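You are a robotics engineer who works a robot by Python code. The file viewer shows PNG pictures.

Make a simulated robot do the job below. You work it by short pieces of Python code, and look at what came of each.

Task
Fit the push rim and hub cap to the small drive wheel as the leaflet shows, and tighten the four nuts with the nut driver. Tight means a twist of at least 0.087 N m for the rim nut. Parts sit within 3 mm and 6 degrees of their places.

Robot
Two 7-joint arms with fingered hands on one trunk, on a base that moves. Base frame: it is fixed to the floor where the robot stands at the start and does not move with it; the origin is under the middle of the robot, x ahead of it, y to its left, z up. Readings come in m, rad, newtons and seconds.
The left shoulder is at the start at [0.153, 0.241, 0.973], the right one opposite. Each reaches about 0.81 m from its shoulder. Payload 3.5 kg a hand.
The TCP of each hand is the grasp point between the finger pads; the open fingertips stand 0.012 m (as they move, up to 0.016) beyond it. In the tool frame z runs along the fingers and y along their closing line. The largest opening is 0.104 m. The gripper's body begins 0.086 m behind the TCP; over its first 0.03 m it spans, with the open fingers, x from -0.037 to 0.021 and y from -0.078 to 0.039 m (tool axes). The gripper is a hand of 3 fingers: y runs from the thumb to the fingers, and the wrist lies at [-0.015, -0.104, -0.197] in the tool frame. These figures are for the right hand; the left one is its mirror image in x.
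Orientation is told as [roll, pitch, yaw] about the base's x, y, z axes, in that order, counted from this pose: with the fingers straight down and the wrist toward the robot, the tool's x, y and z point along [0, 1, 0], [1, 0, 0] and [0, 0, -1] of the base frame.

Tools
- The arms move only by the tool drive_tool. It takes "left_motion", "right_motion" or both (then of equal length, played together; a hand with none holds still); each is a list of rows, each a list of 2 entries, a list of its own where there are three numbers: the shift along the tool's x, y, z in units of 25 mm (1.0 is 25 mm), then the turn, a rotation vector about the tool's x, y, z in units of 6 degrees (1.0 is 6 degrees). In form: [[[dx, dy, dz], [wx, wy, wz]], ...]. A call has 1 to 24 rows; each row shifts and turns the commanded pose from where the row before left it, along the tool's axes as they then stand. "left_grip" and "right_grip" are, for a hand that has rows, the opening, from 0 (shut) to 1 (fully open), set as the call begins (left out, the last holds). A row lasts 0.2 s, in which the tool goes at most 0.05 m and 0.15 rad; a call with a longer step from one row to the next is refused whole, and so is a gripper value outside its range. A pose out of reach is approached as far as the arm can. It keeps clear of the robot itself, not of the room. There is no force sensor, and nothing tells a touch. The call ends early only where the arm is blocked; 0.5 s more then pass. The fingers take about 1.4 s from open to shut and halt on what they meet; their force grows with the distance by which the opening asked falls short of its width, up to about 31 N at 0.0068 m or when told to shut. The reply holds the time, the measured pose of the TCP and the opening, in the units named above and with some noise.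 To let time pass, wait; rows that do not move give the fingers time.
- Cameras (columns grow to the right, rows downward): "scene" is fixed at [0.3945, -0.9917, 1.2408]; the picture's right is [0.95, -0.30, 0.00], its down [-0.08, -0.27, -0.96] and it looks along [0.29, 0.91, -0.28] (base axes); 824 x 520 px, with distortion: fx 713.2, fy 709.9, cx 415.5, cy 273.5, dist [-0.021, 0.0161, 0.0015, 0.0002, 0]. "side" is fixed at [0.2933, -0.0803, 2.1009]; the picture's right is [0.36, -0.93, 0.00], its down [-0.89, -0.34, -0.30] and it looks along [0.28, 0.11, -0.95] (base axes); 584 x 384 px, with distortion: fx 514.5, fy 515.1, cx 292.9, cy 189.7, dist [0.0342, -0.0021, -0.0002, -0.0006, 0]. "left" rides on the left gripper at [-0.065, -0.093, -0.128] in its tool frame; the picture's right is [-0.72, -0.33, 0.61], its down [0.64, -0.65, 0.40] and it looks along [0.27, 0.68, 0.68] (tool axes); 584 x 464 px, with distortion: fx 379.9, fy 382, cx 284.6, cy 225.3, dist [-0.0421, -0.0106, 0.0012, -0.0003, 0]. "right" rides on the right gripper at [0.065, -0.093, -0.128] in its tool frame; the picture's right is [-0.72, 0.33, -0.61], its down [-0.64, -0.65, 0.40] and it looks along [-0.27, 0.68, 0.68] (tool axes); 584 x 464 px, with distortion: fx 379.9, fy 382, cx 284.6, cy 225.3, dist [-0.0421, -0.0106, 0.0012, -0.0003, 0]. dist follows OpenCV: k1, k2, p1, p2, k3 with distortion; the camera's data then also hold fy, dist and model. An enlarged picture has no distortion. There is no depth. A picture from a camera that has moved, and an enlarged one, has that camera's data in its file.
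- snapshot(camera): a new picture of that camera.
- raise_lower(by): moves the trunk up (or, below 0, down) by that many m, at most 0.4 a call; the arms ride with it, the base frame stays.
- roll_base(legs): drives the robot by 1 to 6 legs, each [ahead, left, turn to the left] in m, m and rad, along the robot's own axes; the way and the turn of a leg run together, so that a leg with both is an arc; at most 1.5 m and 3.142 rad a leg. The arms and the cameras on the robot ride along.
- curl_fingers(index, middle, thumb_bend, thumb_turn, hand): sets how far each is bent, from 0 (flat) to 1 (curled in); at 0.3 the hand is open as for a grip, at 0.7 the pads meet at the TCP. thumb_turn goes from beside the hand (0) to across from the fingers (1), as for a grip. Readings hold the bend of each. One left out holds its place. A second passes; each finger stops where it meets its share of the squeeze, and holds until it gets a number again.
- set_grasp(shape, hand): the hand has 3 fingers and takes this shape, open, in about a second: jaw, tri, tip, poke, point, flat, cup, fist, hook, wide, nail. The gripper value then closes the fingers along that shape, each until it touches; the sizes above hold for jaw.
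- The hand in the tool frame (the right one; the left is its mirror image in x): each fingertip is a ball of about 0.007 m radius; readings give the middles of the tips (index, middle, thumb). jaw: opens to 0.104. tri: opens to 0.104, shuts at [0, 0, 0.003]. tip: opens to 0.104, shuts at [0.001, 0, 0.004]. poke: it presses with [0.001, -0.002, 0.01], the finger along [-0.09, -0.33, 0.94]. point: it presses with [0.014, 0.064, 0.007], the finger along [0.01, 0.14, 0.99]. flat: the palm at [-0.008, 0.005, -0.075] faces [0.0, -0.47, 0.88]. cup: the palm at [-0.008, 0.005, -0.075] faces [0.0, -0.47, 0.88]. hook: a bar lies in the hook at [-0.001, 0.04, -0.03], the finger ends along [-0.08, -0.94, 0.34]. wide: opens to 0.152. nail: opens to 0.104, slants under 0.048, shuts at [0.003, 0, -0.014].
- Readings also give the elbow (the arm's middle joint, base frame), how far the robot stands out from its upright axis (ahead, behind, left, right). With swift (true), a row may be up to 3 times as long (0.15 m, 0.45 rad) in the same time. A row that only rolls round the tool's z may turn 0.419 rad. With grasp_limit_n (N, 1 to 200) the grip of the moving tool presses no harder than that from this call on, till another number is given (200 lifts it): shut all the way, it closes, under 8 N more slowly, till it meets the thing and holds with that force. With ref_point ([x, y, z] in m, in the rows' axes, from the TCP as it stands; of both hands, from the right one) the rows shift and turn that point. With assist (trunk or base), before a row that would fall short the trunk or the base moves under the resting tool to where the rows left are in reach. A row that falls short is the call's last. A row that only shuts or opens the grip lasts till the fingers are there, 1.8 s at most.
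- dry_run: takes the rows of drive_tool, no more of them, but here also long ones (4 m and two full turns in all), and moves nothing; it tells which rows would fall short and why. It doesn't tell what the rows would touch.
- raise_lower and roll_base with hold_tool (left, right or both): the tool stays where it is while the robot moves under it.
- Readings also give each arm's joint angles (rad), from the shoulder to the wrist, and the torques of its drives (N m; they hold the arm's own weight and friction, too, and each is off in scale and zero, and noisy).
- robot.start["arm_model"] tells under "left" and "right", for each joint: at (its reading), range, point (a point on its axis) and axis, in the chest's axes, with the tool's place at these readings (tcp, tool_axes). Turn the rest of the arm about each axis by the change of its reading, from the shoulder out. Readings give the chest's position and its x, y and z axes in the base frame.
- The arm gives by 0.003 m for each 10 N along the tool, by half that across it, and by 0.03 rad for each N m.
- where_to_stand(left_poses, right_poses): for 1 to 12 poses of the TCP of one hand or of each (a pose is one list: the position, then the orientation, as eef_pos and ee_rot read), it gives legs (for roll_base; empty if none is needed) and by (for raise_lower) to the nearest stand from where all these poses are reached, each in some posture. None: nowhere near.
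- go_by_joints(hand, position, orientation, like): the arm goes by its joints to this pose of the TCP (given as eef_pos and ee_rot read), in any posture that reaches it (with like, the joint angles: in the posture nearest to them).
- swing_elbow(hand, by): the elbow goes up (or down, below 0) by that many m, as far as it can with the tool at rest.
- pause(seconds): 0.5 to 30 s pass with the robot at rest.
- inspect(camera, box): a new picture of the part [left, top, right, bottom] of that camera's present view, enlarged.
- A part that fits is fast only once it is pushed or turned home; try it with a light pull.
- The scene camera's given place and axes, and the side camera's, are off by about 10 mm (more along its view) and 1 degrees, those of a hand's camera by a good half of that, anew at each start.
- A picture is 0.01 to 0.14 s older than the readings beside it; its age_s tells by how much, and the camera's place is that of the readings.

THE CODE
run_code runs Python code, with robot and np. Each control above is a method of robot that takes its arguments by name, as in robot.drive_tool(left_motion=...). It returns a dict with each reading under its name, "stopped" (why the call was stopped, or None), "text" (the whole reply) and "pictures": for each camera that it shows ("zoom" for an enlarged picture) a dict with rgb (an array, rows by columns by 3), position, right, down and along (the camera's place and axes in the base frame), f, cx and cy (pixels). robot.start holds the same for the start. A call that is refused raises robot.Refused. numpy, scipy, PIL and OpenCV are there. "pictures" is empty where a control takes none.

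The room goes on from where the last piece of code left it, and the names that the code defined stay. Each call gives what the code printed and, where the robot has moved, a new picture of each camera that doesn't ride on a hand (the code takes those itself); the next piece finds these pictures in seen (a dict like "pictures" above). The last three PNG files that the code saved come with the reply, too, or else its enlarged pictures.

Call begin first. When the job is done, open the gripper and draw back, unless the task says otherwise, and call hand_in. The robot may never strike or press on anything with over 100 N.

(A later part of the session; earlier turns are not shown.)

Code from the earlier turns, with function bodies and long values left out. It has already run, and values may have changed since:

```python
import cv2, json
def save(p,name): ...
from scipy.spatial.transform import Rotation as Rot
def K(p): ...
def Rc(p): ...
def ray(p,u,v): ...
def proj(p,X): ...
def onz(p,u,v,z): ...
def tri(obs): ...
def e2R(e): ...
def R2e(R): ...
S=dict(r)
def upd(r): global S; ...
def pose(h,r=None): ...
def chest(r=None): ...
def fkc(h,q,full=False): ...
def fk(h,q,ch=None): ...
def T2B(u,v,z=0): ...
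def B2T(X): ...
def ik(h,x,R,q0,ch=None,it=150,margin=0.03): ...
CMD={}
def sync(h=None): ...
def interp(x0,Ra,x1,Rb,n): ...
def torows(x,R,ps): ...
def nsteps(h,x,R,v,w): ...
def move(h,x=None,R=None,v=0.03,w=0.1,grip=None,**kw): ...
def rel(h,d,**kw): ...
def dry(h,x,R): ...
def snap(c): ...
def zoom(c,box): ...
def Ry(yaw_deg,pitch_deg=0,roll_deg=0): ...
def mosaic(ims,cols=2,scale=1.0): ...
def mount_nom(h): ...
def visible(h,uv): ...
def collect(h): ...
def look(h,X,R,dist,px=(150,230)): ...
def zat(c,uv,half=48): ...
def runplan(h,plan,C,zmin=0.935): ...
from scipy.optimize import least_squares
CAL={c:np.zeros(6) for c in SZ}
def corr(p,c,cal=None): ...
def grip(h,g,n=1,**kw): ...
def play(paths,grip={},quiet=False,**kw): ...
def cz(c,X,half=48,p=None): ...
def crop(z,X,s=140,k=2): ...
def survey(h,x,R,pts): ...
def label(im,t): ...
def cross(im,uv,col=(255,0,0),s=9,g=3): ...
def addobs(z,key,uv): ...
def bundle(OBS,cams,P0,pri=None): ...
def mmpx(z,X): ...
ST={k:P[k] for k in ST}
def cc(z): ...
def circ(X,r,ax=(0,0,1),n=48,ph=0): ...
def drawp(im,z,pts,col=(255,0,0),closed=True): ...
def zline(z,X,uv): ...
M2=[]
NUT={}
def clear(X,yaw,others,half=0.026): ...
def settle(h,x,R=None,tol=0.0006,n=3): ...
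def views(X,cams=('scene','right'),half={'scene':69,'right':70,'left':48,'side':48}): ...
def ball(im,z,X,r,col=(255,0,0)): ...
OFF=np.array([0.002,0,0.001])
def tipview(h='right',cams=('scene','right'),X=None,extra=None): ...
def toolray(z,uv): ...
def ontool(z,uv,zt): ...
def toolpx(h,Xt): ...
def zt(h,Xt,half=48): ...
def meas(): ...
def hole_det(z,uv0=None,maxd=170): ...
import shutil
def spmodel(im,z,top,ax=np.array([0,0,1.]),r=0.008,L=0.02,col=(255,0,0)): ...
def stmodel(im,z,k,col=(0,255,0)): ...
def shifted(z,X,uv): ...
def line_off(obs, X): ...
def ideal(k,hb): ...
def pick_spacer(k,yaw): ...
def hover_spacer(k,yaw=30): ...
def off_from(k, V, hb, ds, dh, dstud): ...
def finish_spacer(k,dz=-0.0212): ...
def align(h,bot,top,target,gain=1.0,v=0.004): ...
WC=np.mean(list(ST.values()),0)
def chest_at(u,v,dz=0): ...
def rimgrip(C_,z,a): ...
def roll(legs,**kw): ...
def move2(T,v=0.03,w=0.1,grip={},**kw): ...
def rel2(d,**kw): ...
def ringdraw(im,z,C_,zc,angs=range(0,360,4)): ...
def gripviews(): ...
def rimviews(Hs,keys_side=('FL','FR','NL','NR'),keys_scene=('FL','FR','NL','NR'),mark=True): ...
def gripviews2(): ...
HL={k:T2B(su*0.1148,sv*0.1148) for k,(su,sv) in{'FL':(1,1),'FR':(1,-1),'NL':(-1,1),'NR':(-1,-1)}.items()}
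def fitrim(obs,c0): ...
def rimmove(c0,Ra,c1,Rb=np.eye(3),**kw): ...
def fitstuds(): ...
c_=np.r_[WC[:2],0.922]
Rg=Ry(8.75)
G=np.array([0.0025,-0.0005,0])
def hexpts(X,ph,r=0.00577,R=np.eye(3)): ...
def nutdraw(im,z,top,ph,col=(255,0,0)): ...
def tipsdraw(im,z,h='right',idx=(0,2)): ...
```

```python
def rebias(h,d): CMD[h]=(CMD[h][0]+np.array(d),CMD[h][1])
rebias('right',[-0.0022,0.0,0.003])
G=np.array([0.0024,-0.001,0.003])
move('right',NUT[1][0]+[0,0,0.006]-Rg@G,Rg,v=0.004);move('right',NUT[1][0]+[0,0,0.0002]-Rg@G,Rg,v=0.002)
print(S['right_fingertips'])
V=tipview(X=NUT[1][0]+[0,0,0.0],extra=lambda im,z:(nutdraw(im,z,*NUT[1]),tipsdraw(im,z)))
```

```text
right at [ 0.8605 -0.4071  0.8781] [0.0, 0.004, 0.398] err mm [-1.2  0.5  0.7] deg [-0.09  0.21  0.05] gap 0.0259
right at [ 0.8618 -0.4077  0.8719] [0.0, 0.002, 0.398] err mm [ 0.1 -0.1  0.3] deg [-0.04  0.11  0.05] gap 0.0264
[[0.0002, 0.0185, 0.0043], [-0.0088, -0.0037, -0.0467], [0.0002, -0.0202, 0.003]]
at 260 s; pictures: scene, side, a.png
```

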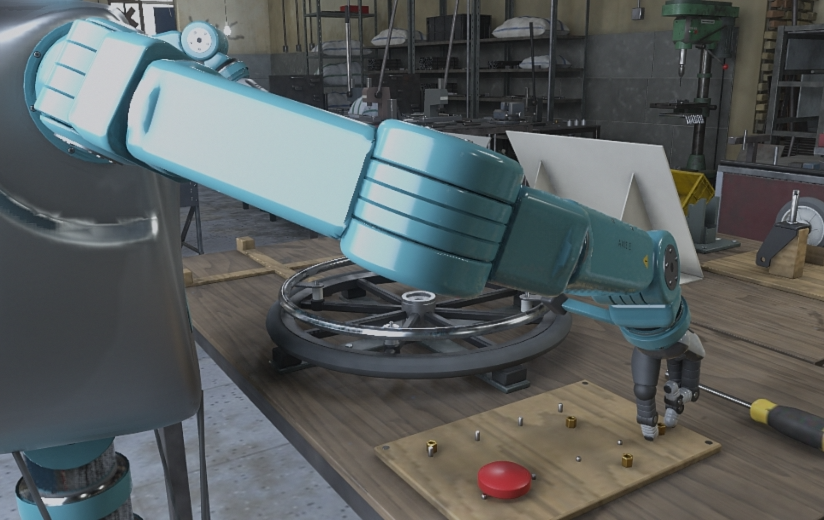

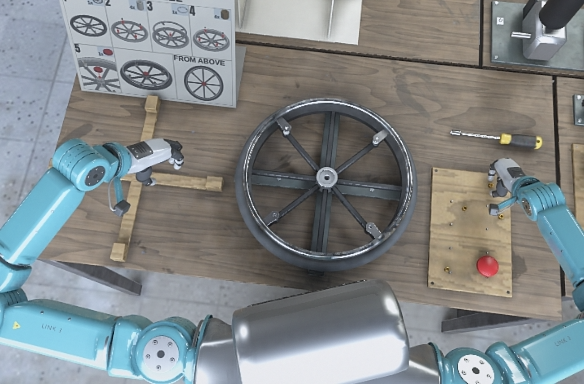

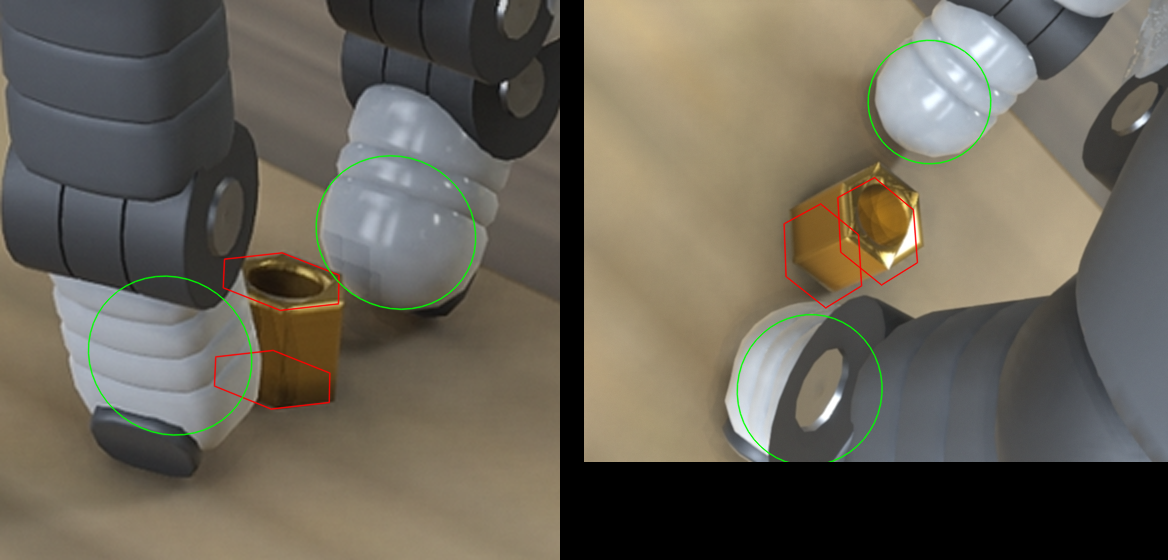

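```python
N1,e=tri([(cc(V[0]),284,281),(cc(M2[0]),157,147)]);print(N1-NUT[1][0],e)
qh=shifted(V[1],NUT[1][0],(299,217));X,e=tri([(cc(V[0]),401,232),(qh,349,100)]);print('index rel. nut top, tool axes',Rg.T@(X-NUT[1][0])*1e3,e)
print('nut in tool',ontool(V[1],(299,217),0.003)*1e3,'index in tool',ontool(V[1],(349,100),0.005)*1e3)
```

```text
[ 0.0001 -0.0001 -0.    ] [0.0001, 0.0001]
index rel. nut top, tool axes [-0.9932 18.6878  1.6098] [0.0005, 0.0005]
nut in tool [ 1.8386 -0.8164  3.    ] index in tool [ 0.9693 17.4571  5.    ]
at 260 s; pictures: none, as the robot has not moved
```

```python
rel('right',[0,0,-0.001],quiet=True)
grip('right',0.0,grasp_limit_n=5);upd(robot.pause(seconds=0.5));print(S['right_finger_gap'],S['right_fingertips'])
V=tipview(X=NUT[1][0]+[0,0,0.0],extra=lambda im,z:(nutdraw(im,z,*NUT[1])));shutil.copy('a.png','b.png')
rel('right',[0,0,0.016],v=0.006);upd(robot.pause(seconds=1.0));print(S['right_finger_gap'],S['right_fingertips'])
V=tipview(X=NUT[1][0]+[0,0,0.016],extra=lambda im,z:(nutdraw(im,z,NUT[1][0]+[0,0,0.016],NUT[1][1])))
```

```text
0.0066 [[0.0008, 0.0107, 0.0034], [-0.0092, -0.0036, -0.0475], [-0.0002, -0.0106, 0.0028]]
right at [ 0.8613 -0.408   0.8861] [0.003, 0.001, 0.396] err mm [-0.4 -0.4 -0.5] deg [ 0.14  0.12 -0.06] gap 0.0064
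0.0064 [[0.0003, 0.0096, 0.0044], [-0.0089, -0.0026, -0.0574], [0.0002, -0.01, 0.0024]]
at 264 s; pictures: scene, side, b.png, a.png
```

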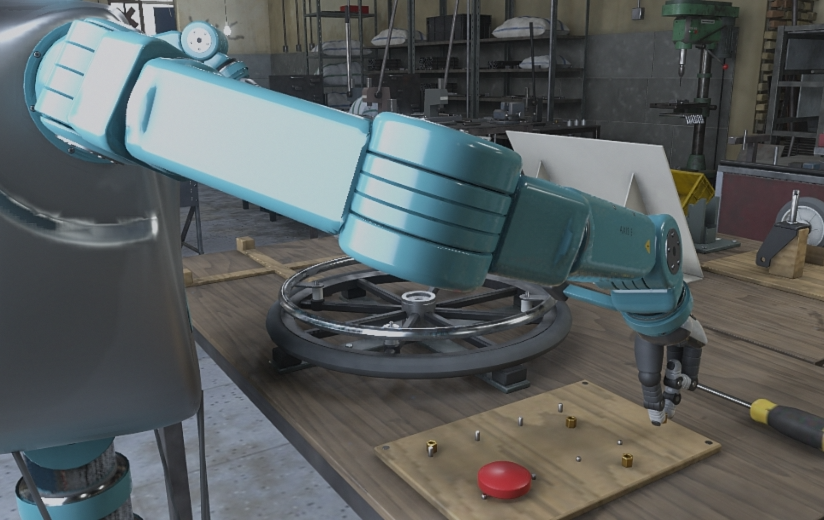

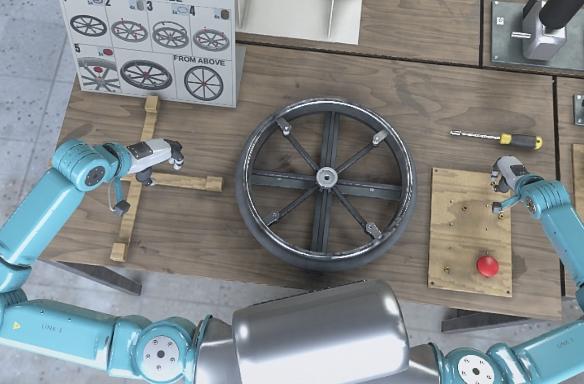

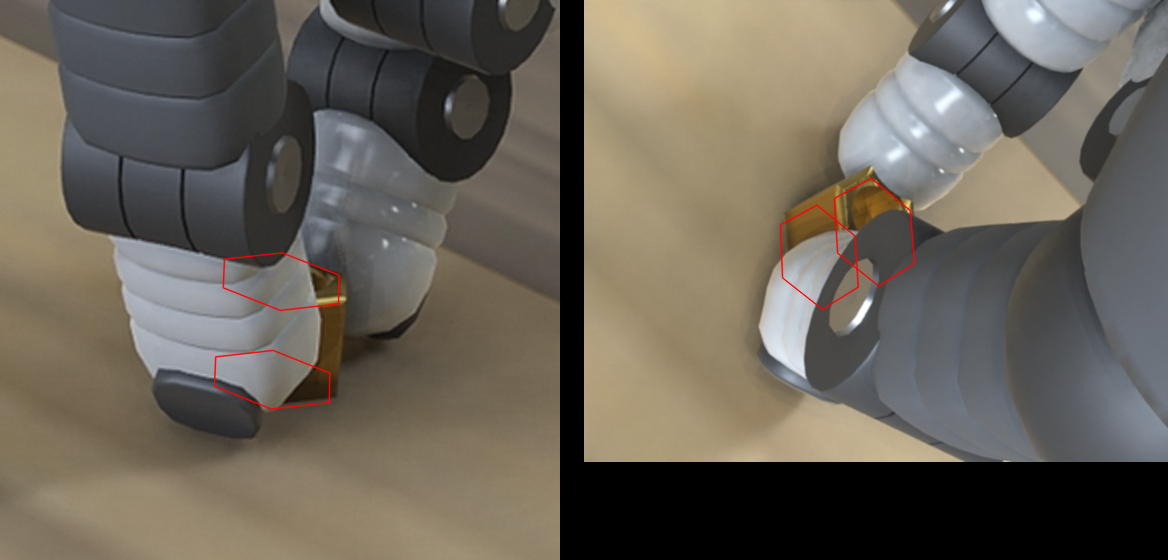

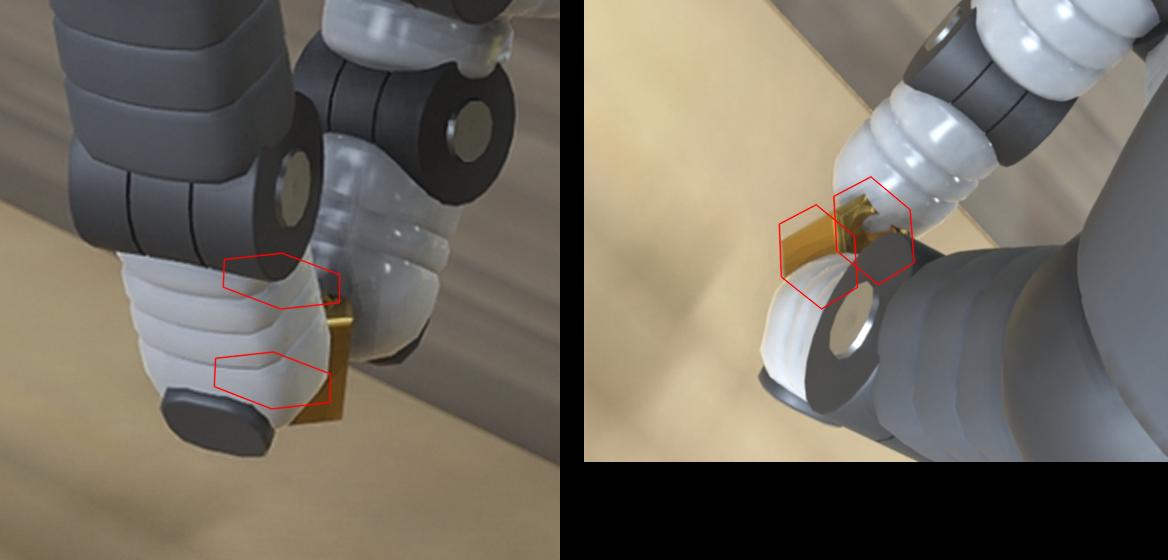

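```python
for k,y in[('FR',-35),('FL',-30),('NR',-30),('NL',-24)]:
    q,e=ik('right',ST[k]+[0,0,0.015],Ry(y),S['right_joint angles']);print(k,round(e,4),q.round(2))
GN=np.array([0.002,-0.001,0.0025])
rel('right',[0,0,0.02],v=0.008,quiet=True);move('right',np.r_[CMD['right'][0][:2],0.985],v=0.02,quiet=True)
def hover_nut(k,yaw,hb=0.005):
    Rg=Ry(yaw);tg=ST[k]+[0,0,0.010+hb]-Rg@GN
    move('right',np.r_[tg[:2],0.985],Rg,v=0.02,quiet=True);move('right',tg+[0,0,0.008],Rg,v=0.008,quiet=True);move('right',tg,Rg,v=0.004)
def nutviews(k,hb,ph=None,cams=('scene','right'),draw=True):
    X=ST[k]+[0,0,hb];V=[];ims=[]
    if ph is None:
        R=CMD['right'][1];ph=np.arctan2(R[1,0],R[0,0])
    for c_ in cams:
        z=crop(cz(c_,X,69),X,190,3) if c_=='scene' else crop(cz(c_,X,48),X,285 if c_!='side' else 142,2 if c_!='side' else 4)
        V.append(z);im=z['rgb'].copy()
        if draw:
            nutdraw(im,z,X+[0,0,0.01],ph);drawp(im,z,circ(ST[k],0.0018),(0,255,0));drawp(im,z,circ(np.r_[ST[k][:2],0.9215],0.0028),(0,255,0))
        ims.append(im)
    save(mosaic(ims,len(ims)),'a.png');return V
hover_nut('FR',-35);print(S['right_finger_gap'],S['right_fingertips'])
V=nutviews('FR',0.005)
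```

```text
FR 0.0001 [ 1.33  0.23 -1.31  1.28  0.55 -1.65  1.56]
FL 0.0484 [ 1.43 -0.37 -1.43  0.62  0.6  -1.47  1.61]
NR 0.0 [ 1.47  0.45 -1.72  2.28  0.8  -1.97  2.3 ]
NL 0.0 [ 1.45 -0.29 -1.68  1.55  0.83 -1.93  2.19]
right at [ 0.8549 -0.0964  0.9467] [0.001, 0.0, -0.367] err mm [-0.1  0.8  0.4] deg [ 0.05 -0.02 -0.03] gap 0.0066
0.0066 [[0.0003, 0.0096, 0.0044], [-0.0086, -0.0017, -0.0569], [-0.0008, -0.0098, 0.0033]]
at 272 s; pictures: scene, side, a.png
```

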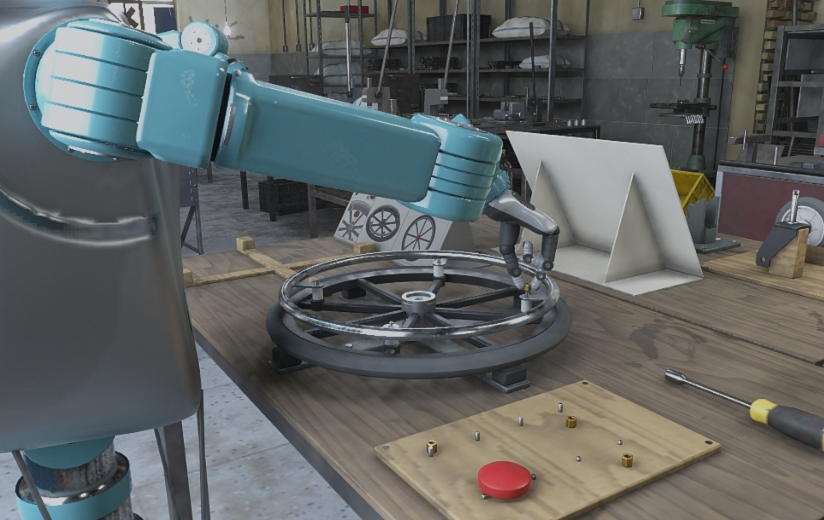

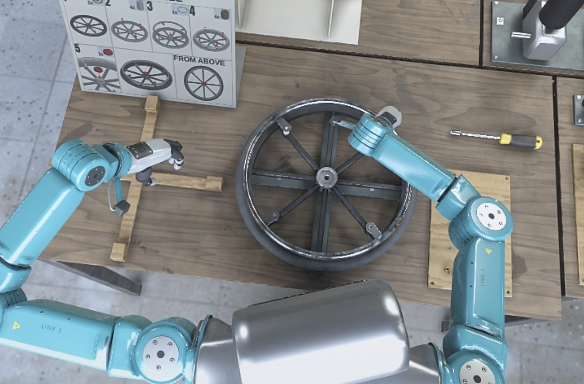

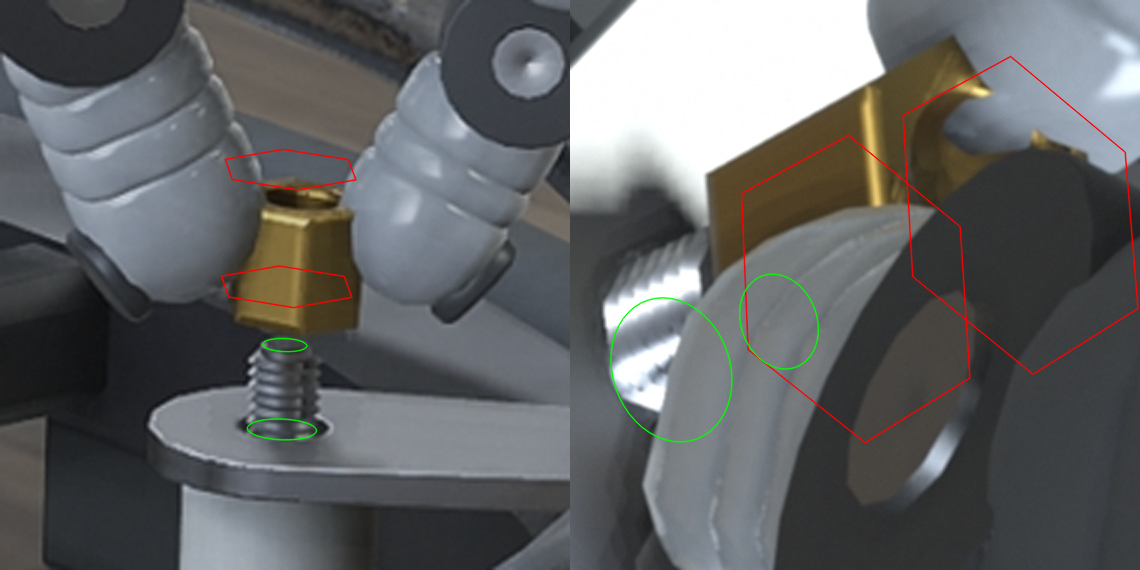

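```python
Rg=CMD['right'][1];rel('right',Rg@np.array([0.0007,-0.00085,0]),quiet=True)
def nutviews(k,hb,ph=None,cams=('scene','right'),draw=True):
    X=ST[k]+[0,0,hb];V=[];ims=[]
    if ph is None:
        R=CMD['right'][1];ph=np.arctan2(R[1,0],R[0,0])
    for c_ in cams:
        z=crop(cz(c_,X,69),X,190,3) if c_=='scene' else (cz(c_,X-[0,0,0.003],48) if c_!='side' else crop(cz(c_,X,48),X,142,4))
        V.append(z);im=z['rgb'].copy()
        if draw:
            nutdraw(im,z,X+[0,0,0.01],ph);drawp(im,z,circ(ST[k],0.0018),(0,255,0));drawp(im,z,circ(np.r_[ST[k][:2],0.9215],0.0029),(0,255,0))
        ims.append(im)
    save(mosaic(ims,len(ims)),'a.png');return V
V=nutviews('FR',0.0025)
```

```text
at 272 s; pictures: scene, side, a.png
```

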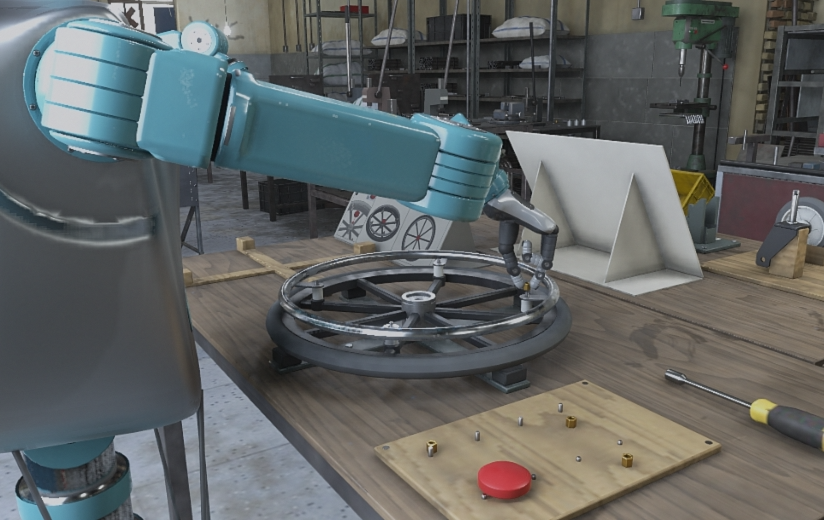

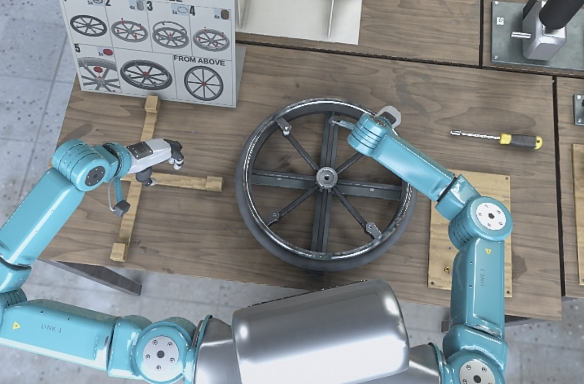

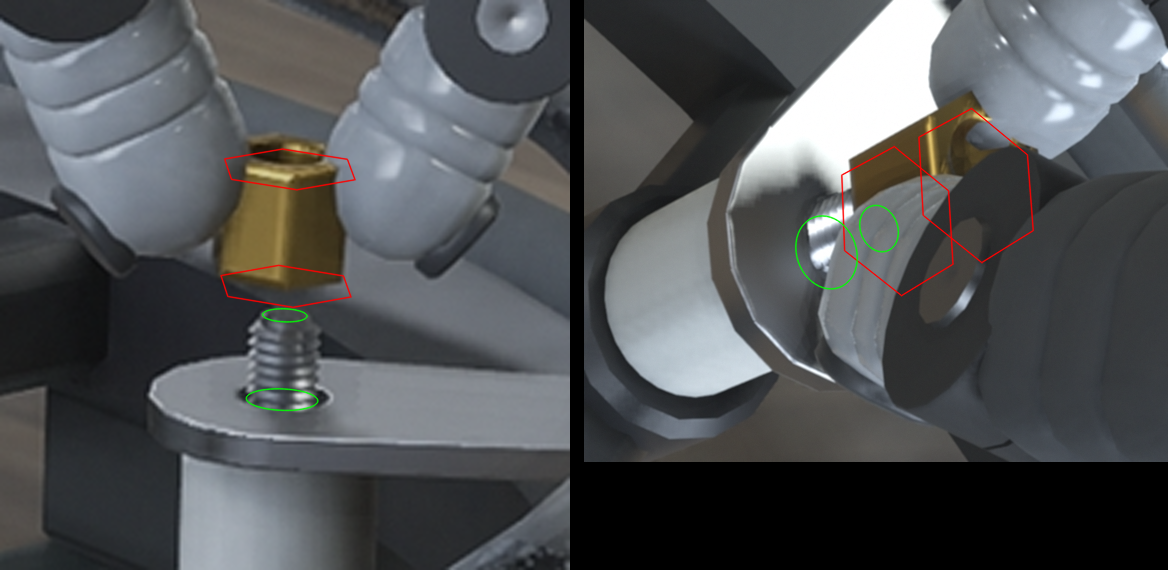

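```python
rel('right',Rg@np.array([0.0001,0.0003,0]),quiet=True)
rel('right',[0,0,-0.0065],v=0.0015);print(S['right_finger_gap'],S['right_fingertips'])
V=nutviews('FR',-0.003)
```

```text
right at [ 0.8558 -0.0954  0.9403] [0.004, -0.002, -0.365] err mm [1.1 0.9 0.5] deg [ 0.17 -0.19  0.09] gap 0.0066
0.0066 [[0.0003, 0.0096, 0.0044], [-0.0086, -0.0017, -0.0569], [-0.0007, -0.0104, 0.0032]]
at 274 s; pictures: scene, side, a.png
```

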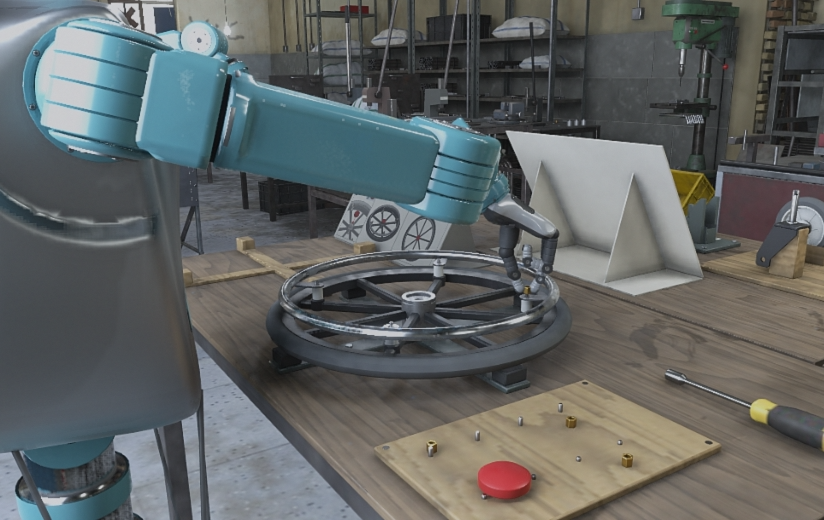

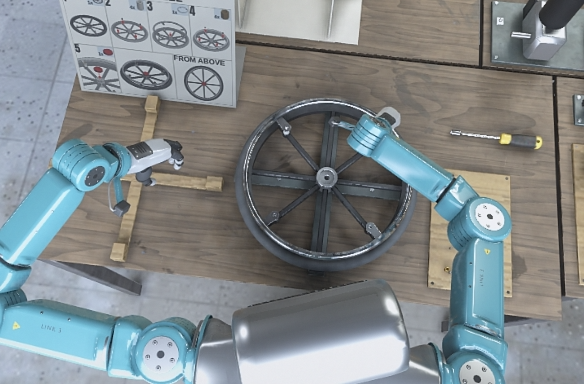

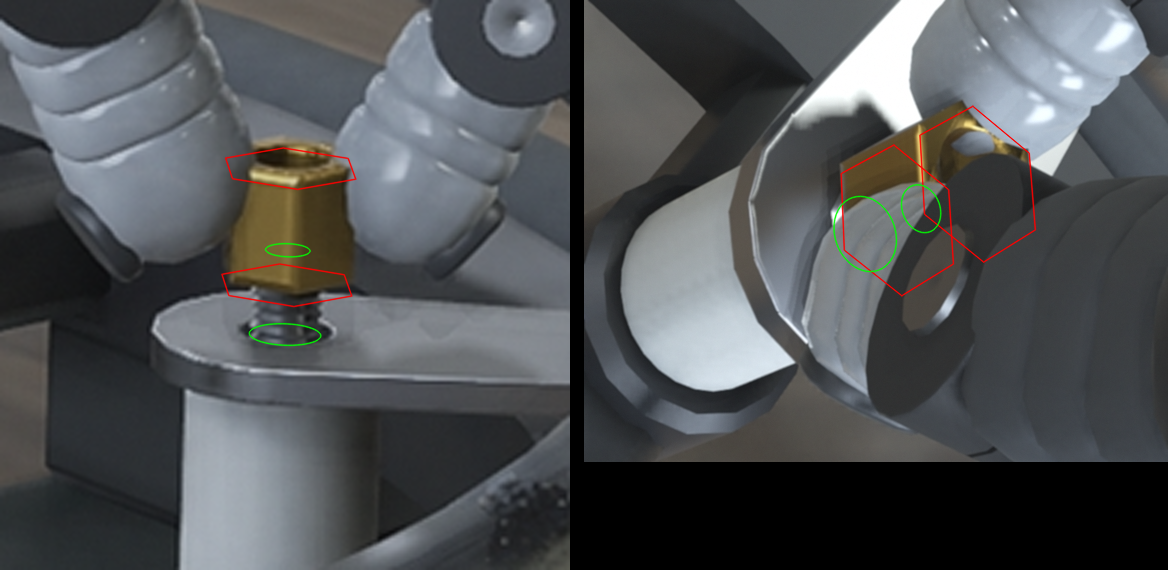

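```python
rel('right',Rg@np.array([0,-0.0003,0])+[0,0,-0.002],v=0.001);print(S['right_finger_gap'],S['right_fingertips'])
V=nutviews('FR',-0.003)
```

```text
right at [ 0.8558 -0.0957  0.9395] [0.004, -0.003, -0.366] err mm [1.4 0.5 1.7] deg [ 0.15 -0.24  0.03] gap 0.0067
0.0067 [[0.0003, 0.0096, 0.0044], [-0.0086, -0.0017, -0.0569], [-0.0007, -0.0104, 0.0032]]
at 275 s; pictures: scene, side, a.png
```

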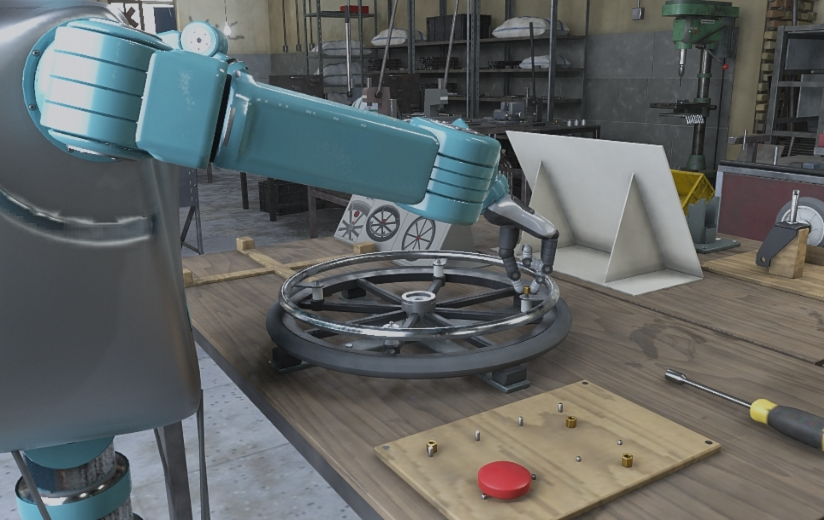

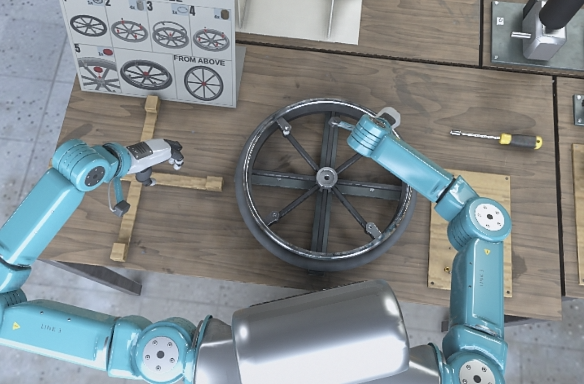

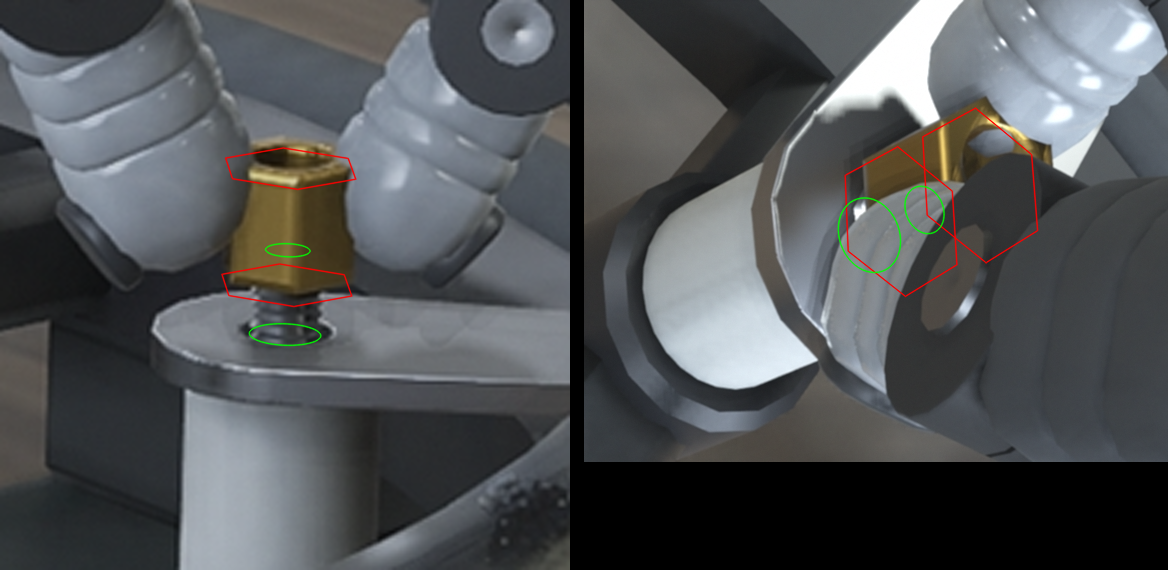

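```python
print([l for l in S['text'].split('\n') if 'allow' in l])
def twist(h,deg,Gt,step=6,dz=0.0,**kw):
    # clockwise from above for deg>0, about the vertical through the tool point Gt
    x,R=CMD[h];p=x+R@np.array(Gt);n=int(np.ceil(abs(deg)/step));ps=[]
    for i in range(1,n+1):
        dR=Rot.from_rotvec([0,0,-np.radians(deg)*i/n]).as_matrix();ps.append((p+dR@(x-p)+[0,0,dz*i/n],dR@R))
    return play({h:ps},**kw)
print('nut corner in tool',ontool(V[1],(939-584,124),0.002)*1e3)
for y in(-50,-60,-70,-80):
    q,e=ik('right',CMD['right'][0],Ry(y),S['right_joint angles']);print(y,round(e,4),q.round(2))
GN=np.array([0.0015,-0.0005,0.003])
twist('right',30,GN,step=5);print(S['right_finger_gap'],S['right_fingertips'])
V=nutviews('FR',-0.002)
```

```text
["right joints allow a turn about the tool's z of: [0.698, -2.094]"]
nut corner in tool [ 7.3483 -1.2373  2.    ]
-50 0.0001 [ 1.39  0.14 -1.4   1.13  0.62 -1.72  1.79]
-60 0.0 [ 1.39  0.06 -1.37  0.98  0.62 -1.78  1.89]
-70 0.0 [ 1.4  -0.04 -1.35  0.8   0.62 -1.82  1.97]
-80 0.0 [ 1.43 -0.16 -1.32  0.54  0.63 -1.81  2.03]
right at [ 0.8547 -0.0947  0.9386] [-0.002, 0.002, -0.888] err mm [1.  1.2 0.8] deg [0.02 0.16 0.12] gap 0.0071
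0.0071 [[0.0003, 0.0096, 0.0044], [-0.0086, -0.0017, -0.0569], [-0.0007, -0.0104, 0.0032]]
at 276 s; pictures: scene, side, a.png
```

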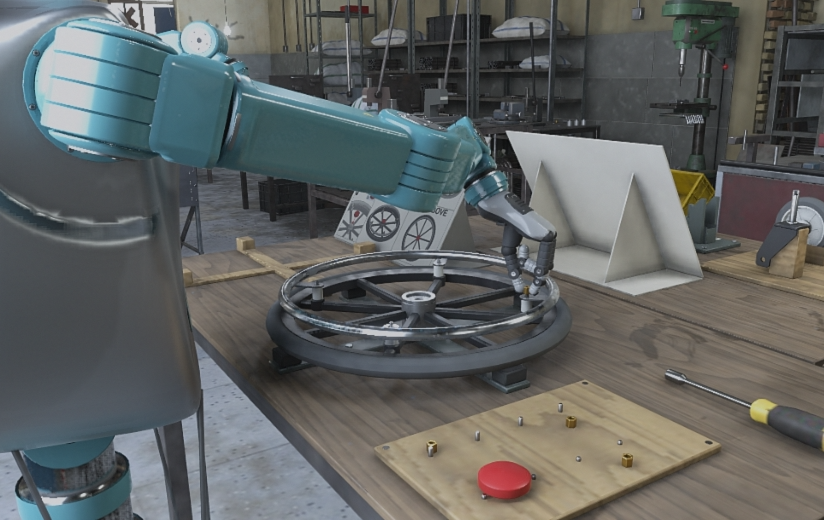

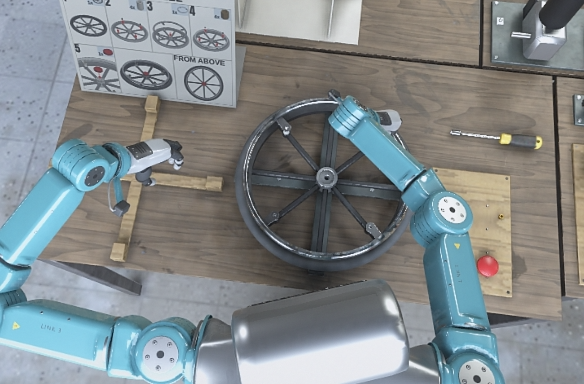

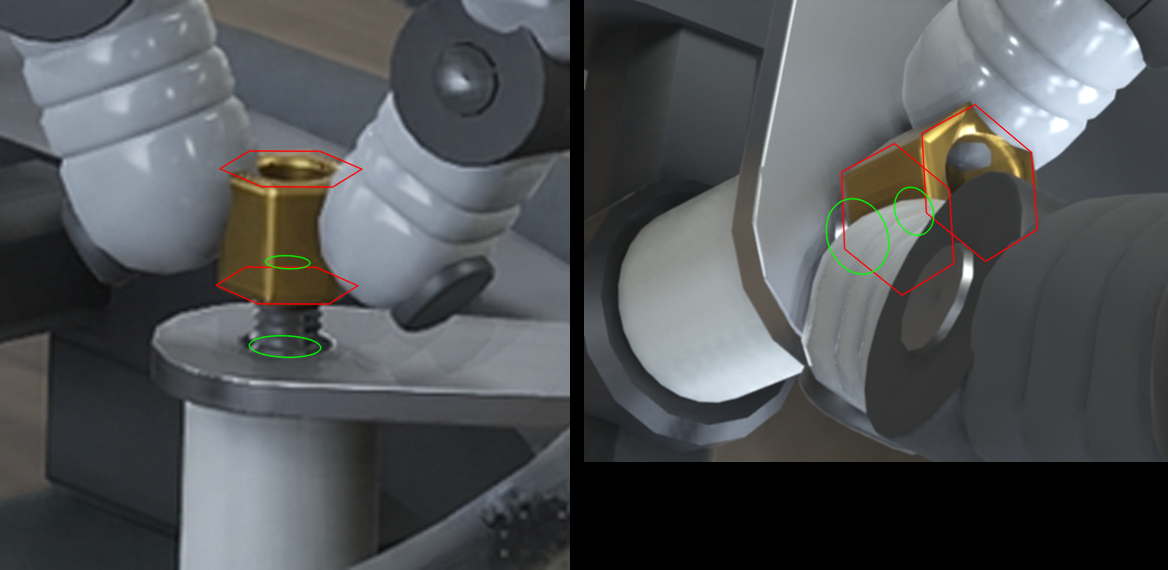

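```python
grip('right',0.24);rel('right',[0,0,0.02],v=0.008,quiet=True)
twist('right',-120,GN,step=7)
V=nutviews('FR',-0.002,cams=('scene','right','side'))
```

```text
right at [ 0.8584 -0.0939  0.9572] [-0.002, -0.001, 1.203] err mm [ 2.3  0.8 -0.6] deg [ 0.01 -0.13 -0.07] gap 0.0238
at 283 s; pictures: scene, side, a.png
```

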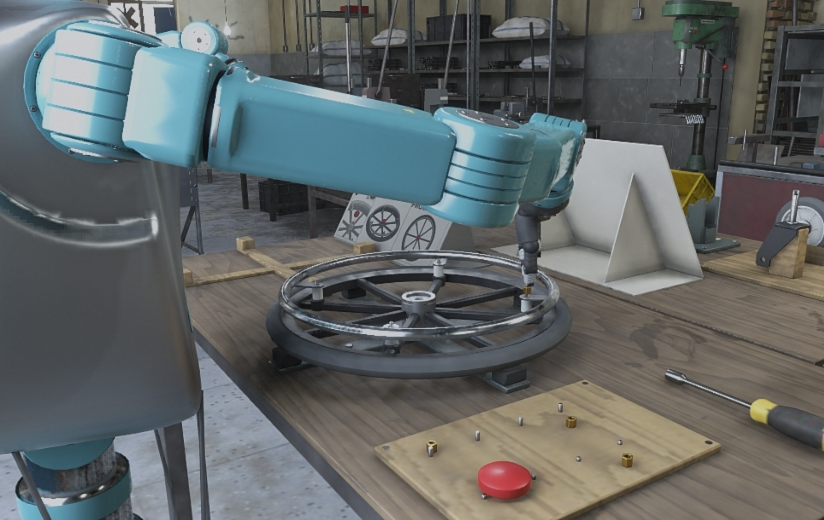

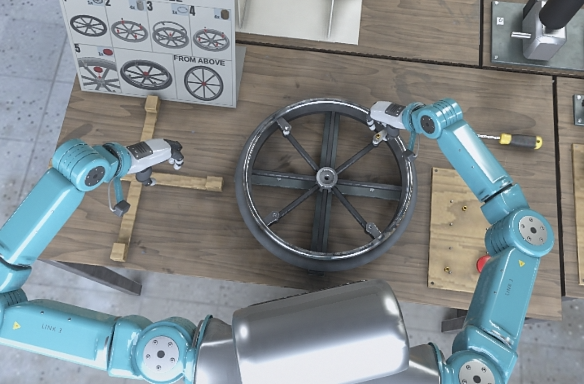

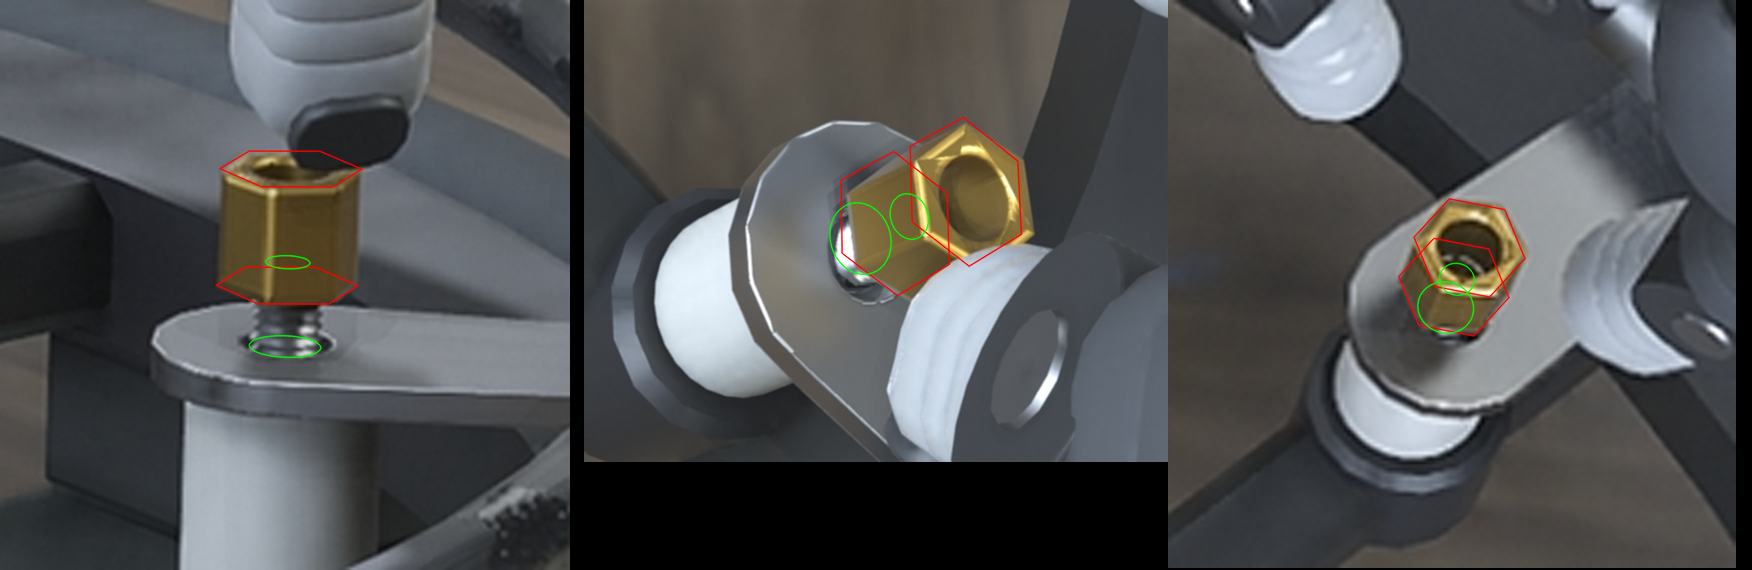

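```python
A0=crop(cz('scene',ST['FR'],69),ST['FR'],100,5)
twist('right',-7,GN,quiet=True)
rel('right',[0,0,-0.0195],v=0.005)
grip('right',0.0,grasp_limit_n=5);print(S['right_finger_gap'],S['right_fingertips'])
twist('right',127,GN,step=6,dz=-0.0005);print(S['right_finger_gap'],S['right_fingertips'])
grip('right',0.24);rel('right',[0,0,0.025],v=0.008,quiet=True)
A1=crop(cz('scene',ST['FR'],69),ST['FR'],100,5)
save(mosaic([A0,A1]),'a.png');print(mmpx(A0,ST['FR']))
```

```text
right at [ 0.8584 -0.095   0.9371] [0.001, -0.002, 1.325] err mm [ 2.3 -0.5 -1.2] deg [ 0.13  0.03 -0.08] gap 0.0238
0.0033 [[0.0006, 0.0081, 0.0046], [-0.0089, -0.0036, -0.0526], [0.0004, -0.0134, 0.0029]]
right at [ 0.8556 -0.0973  0.9388] [0.003, -0.005, -0.895] err mm [ 1.9 -1.4  1. ] deg [-0.12 -0.31 -0.28] gap 0.0022
0.0022 [[0.0011, 0.0089, 0.0044], [-0.0096, -0.003, -0.0573], [0.0009, -0.0125, 0.0031]]
0.04918547956736886
at 294 s; pictures: scene, side, a.png
```

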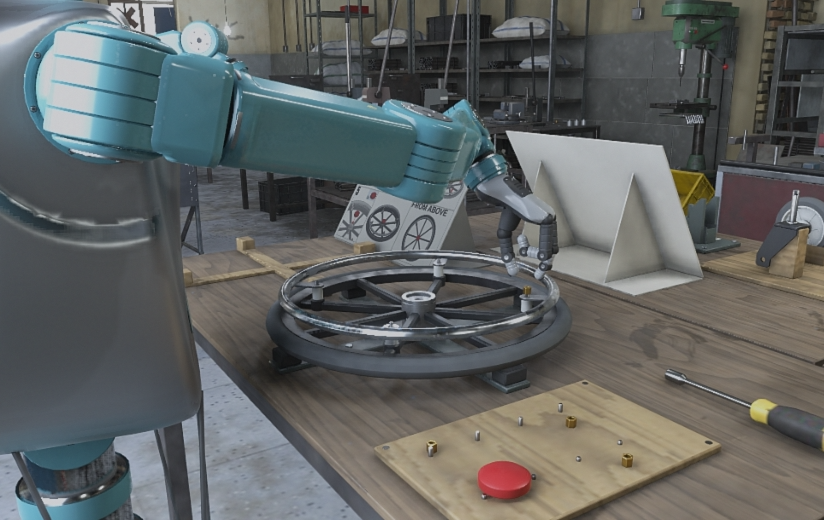

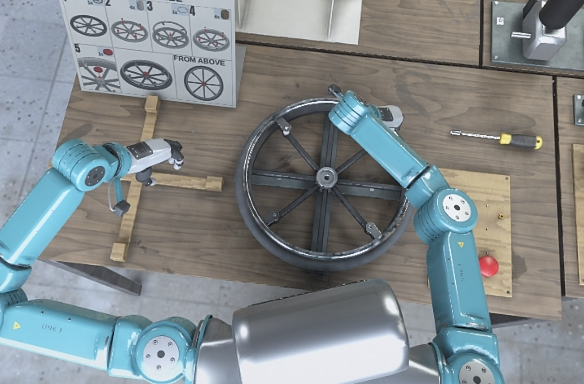

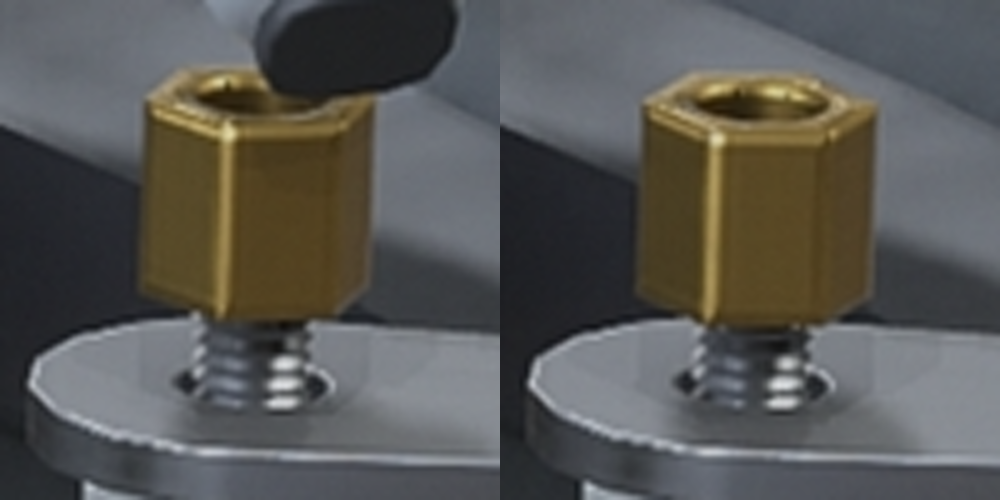

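```python
def goldhull(z,near=None):
    g=cv2.GaussianBlur(z['rgb'],(0,0),1.2).astype(float);m=((g[...,0]-g[...,2])/(g[...,0]+8)>0.55).astype(np.uint8)
    m=cv2.morphologyEx(m,cv2.MORPH_CLOSE,np.ones((9,9),np.uint8));n,lab,st,ce=cv2.connectedComponentsWithStats(m)
    if n<2:return None
    i=1+np.argmax(st[1:,4]);return cv2.convexHull(np.argwhere(lab==i)[:,::-1].astype(np.int32))[:,0,:]
def toolproj(z,Xt):
    h=z['cam'];t,M=mount_nom(h);t=t+M@CAL[h][:3];M=M@Rot.from_rotvec(CAL[h][3:]).as_matrix();c=(np.atleast_2d(Xt)-t)@M
    return np.c_[z['cx']+z['f']*c[:,0]/c[:,2],z['cy']+z['f']*c[:,1]/c[:,2]]
def nut_in_tool(ztop):
    z=zt('right',[0.002,0,ztop+0.004]);H=goldhull(z)
    an=np.radians(np.arange(0,360,15));D=np.c_[np.cos(an),np.sin(an)];sup=(H@D.T).max(0)
    def res(p):
        P=np.r_[hexpts(np.array([p[0],p[1],ztop]),p[2],0.0057),hexpts(np.array([p[0],p[1],ztop+0.01]),p[2],0.0057)];return (toolproj(z,P)@D.T).max(0)-sup
    s=least_squares(res,[0.002,0,0],x_scale=[1e-3,1e-3,0.1],loss='soft_l1',f_scale=2)
    im=z['rgb'].copy();cv2.polylines(im,[H],True,(0,255,0),1)
    cv2.polylines(im,[toolproj(z,hexpts(np.array([s.x[0],s.x[1],ztop]),s.x[2])).round().astype(np.int32)],True,(255,0,0),1)
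    return s.x,np.abs(s.fun).mean(),im
def approach_nut(i,yaw,op=0.24):
    h='right';Rg=Ry(yaw);G=np.array([0.002,-0.001,0.003]);X=NUT[i][0]
    move(h,np.r_[CMD[h][0][:2],0.985],grip=op,quiet=True);move(h,np.r_[X[:2],0.985],Rg,quiet=True)
    move(h,X+[0,0,0.02]-Rg@G,Rg,v=0.02,quiet=True);move(h,X+[0,0,0.008]-Rg@G,Rg,v=0.004,quiet=True);move(h,X+[0,0,0.0002]-Rg@G,Rg,v=0.003)
    for it in range(3):
        p,e,im=nut_in_tool(0.003);print('nut in tool',p[:2]*1e3,np.degrees(p[2]).round(1),'fit',e.round(1))
        d=p[:2]-G[:2]
        if abs(d[0])<0.0006 and abs(d[1])<0.001 or e>5 or np.linalg.norm(d)>0.004:break
        rel(h,Rg@np.r_[d*0.8,0],quiet=True)
    z=crop(cz('scene',X,69),X,190,3);im2=z['rgb'].copy();nutdraw(im2,z,*NUT[i]);tipsdraw(im2,z)
    save(mosaic([im2,im]),'a.png')
approach_nut(3,5.6)
```

```text
right at [ 0.7905 -0.4501  0.8715] [0.001, -0.003, 0.345] err mm [ 0.4  1.4 -0.1] deg [ 0.11 -0.14  0.17] gap 0.0272
nut in tool [ 1.0705 -1.438 ] 5.7 fit 9.4
at 301 s; pictures: scene, side, a.png
```

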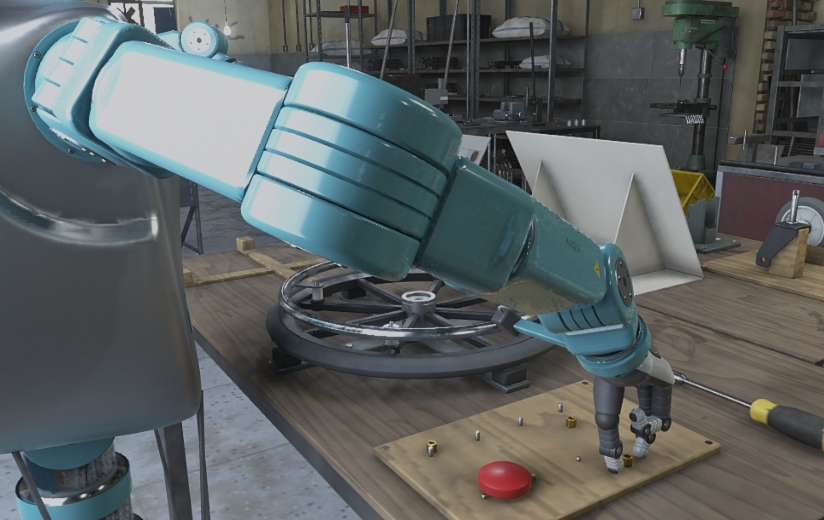

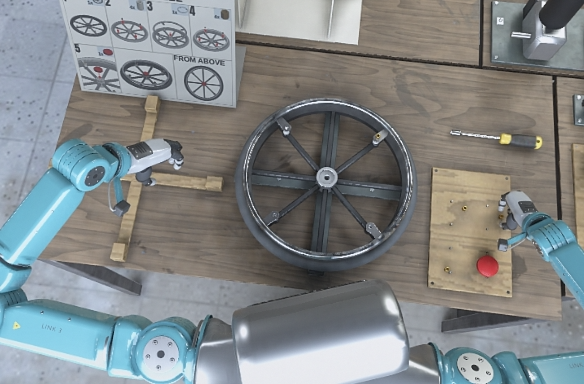

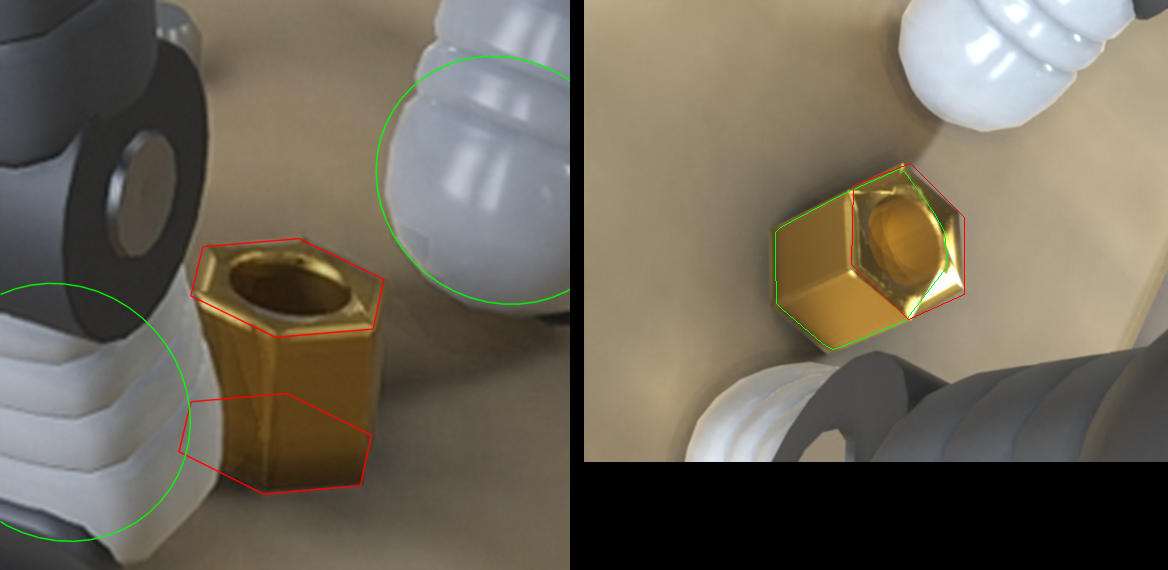

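```python
def take_nut():
    rel('right',[0,0,-0.001],quiet=True)
    grip('right',0.0,grasp_limit_n=5);upd(robot.pause(seconds=0.5));print(S['right_finger_gap'],S['right_fingertips'])
    rel('right',[0,0,0.024],v=0.006,quiet=True);print(S['right_finger_gap'],S['right_fingertips'])
    save(zt('right',[0.002,0,0.006]),'b.png')
    if S['right_finger_gap']<0.001: raise RuntimeError('empty?')
    move('right',np.r_[CMD['right'][0][:2],0.985],v=0.02,quiet=True)
rel('right',CMD['right'][1]@np.array([-0.0007,-0.0004,0]),quiet=True)
take_nut()
for y in(-10,0,10): print(y,ik('right',ST['FL']+[0,0,0.012],Ry(y),S['right_joint angles']))
GN=np.array([0.0015,-0.0005,0.003])
hover_nut('FL',10,0.004);print(S['right_finger_gap'],S['right_fingertips'])
V=nutviews('FL',0.004)
```

```text
0.0067 [[0.0012, 0.0107, 0.0042], [-0.0093, -0.003, -0.0549], [0.0007, -0.0117, 0.0029]]
0.0067 [[0.0012, 0.0107, 0.0042], [-0.0099, -0.0025, -0.0569], [0.0007, -0.0117, 0.0029]]
-10 (array([ 1.4771, -0.3714, -1.5715,  0.6132,  0.774 , -1.2247,  1.3145]), np.float64(0.00945075416325048))
0 (array([ 1.3996, -0.364 , -1.3438,  0.6036,  0.5995, -1.1806,  1.067 ]), np.float64(8.681935201446339e-06))
10 (array([ 1.3908, -0.2834, -1.3471,  0.7123,  0.6643, -1.1201,  0.9134]), np.float64(1.0130141575497205e-05))
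right at [0.8012 0.1274 0.947 ] [0.0, 0.004, 0.417] err mm [0.7 1.  1.6] deg [-0.09  0.21 -0.11] gap 0.0066
0.0066 [[0.0012, 0.0107, 0.0042], [-0.0099, -0.0025, -0.0569], [0.0007, -0.0117, 0.0029]]
at 316 s; pictures: scene, side, b.png, a.png
```

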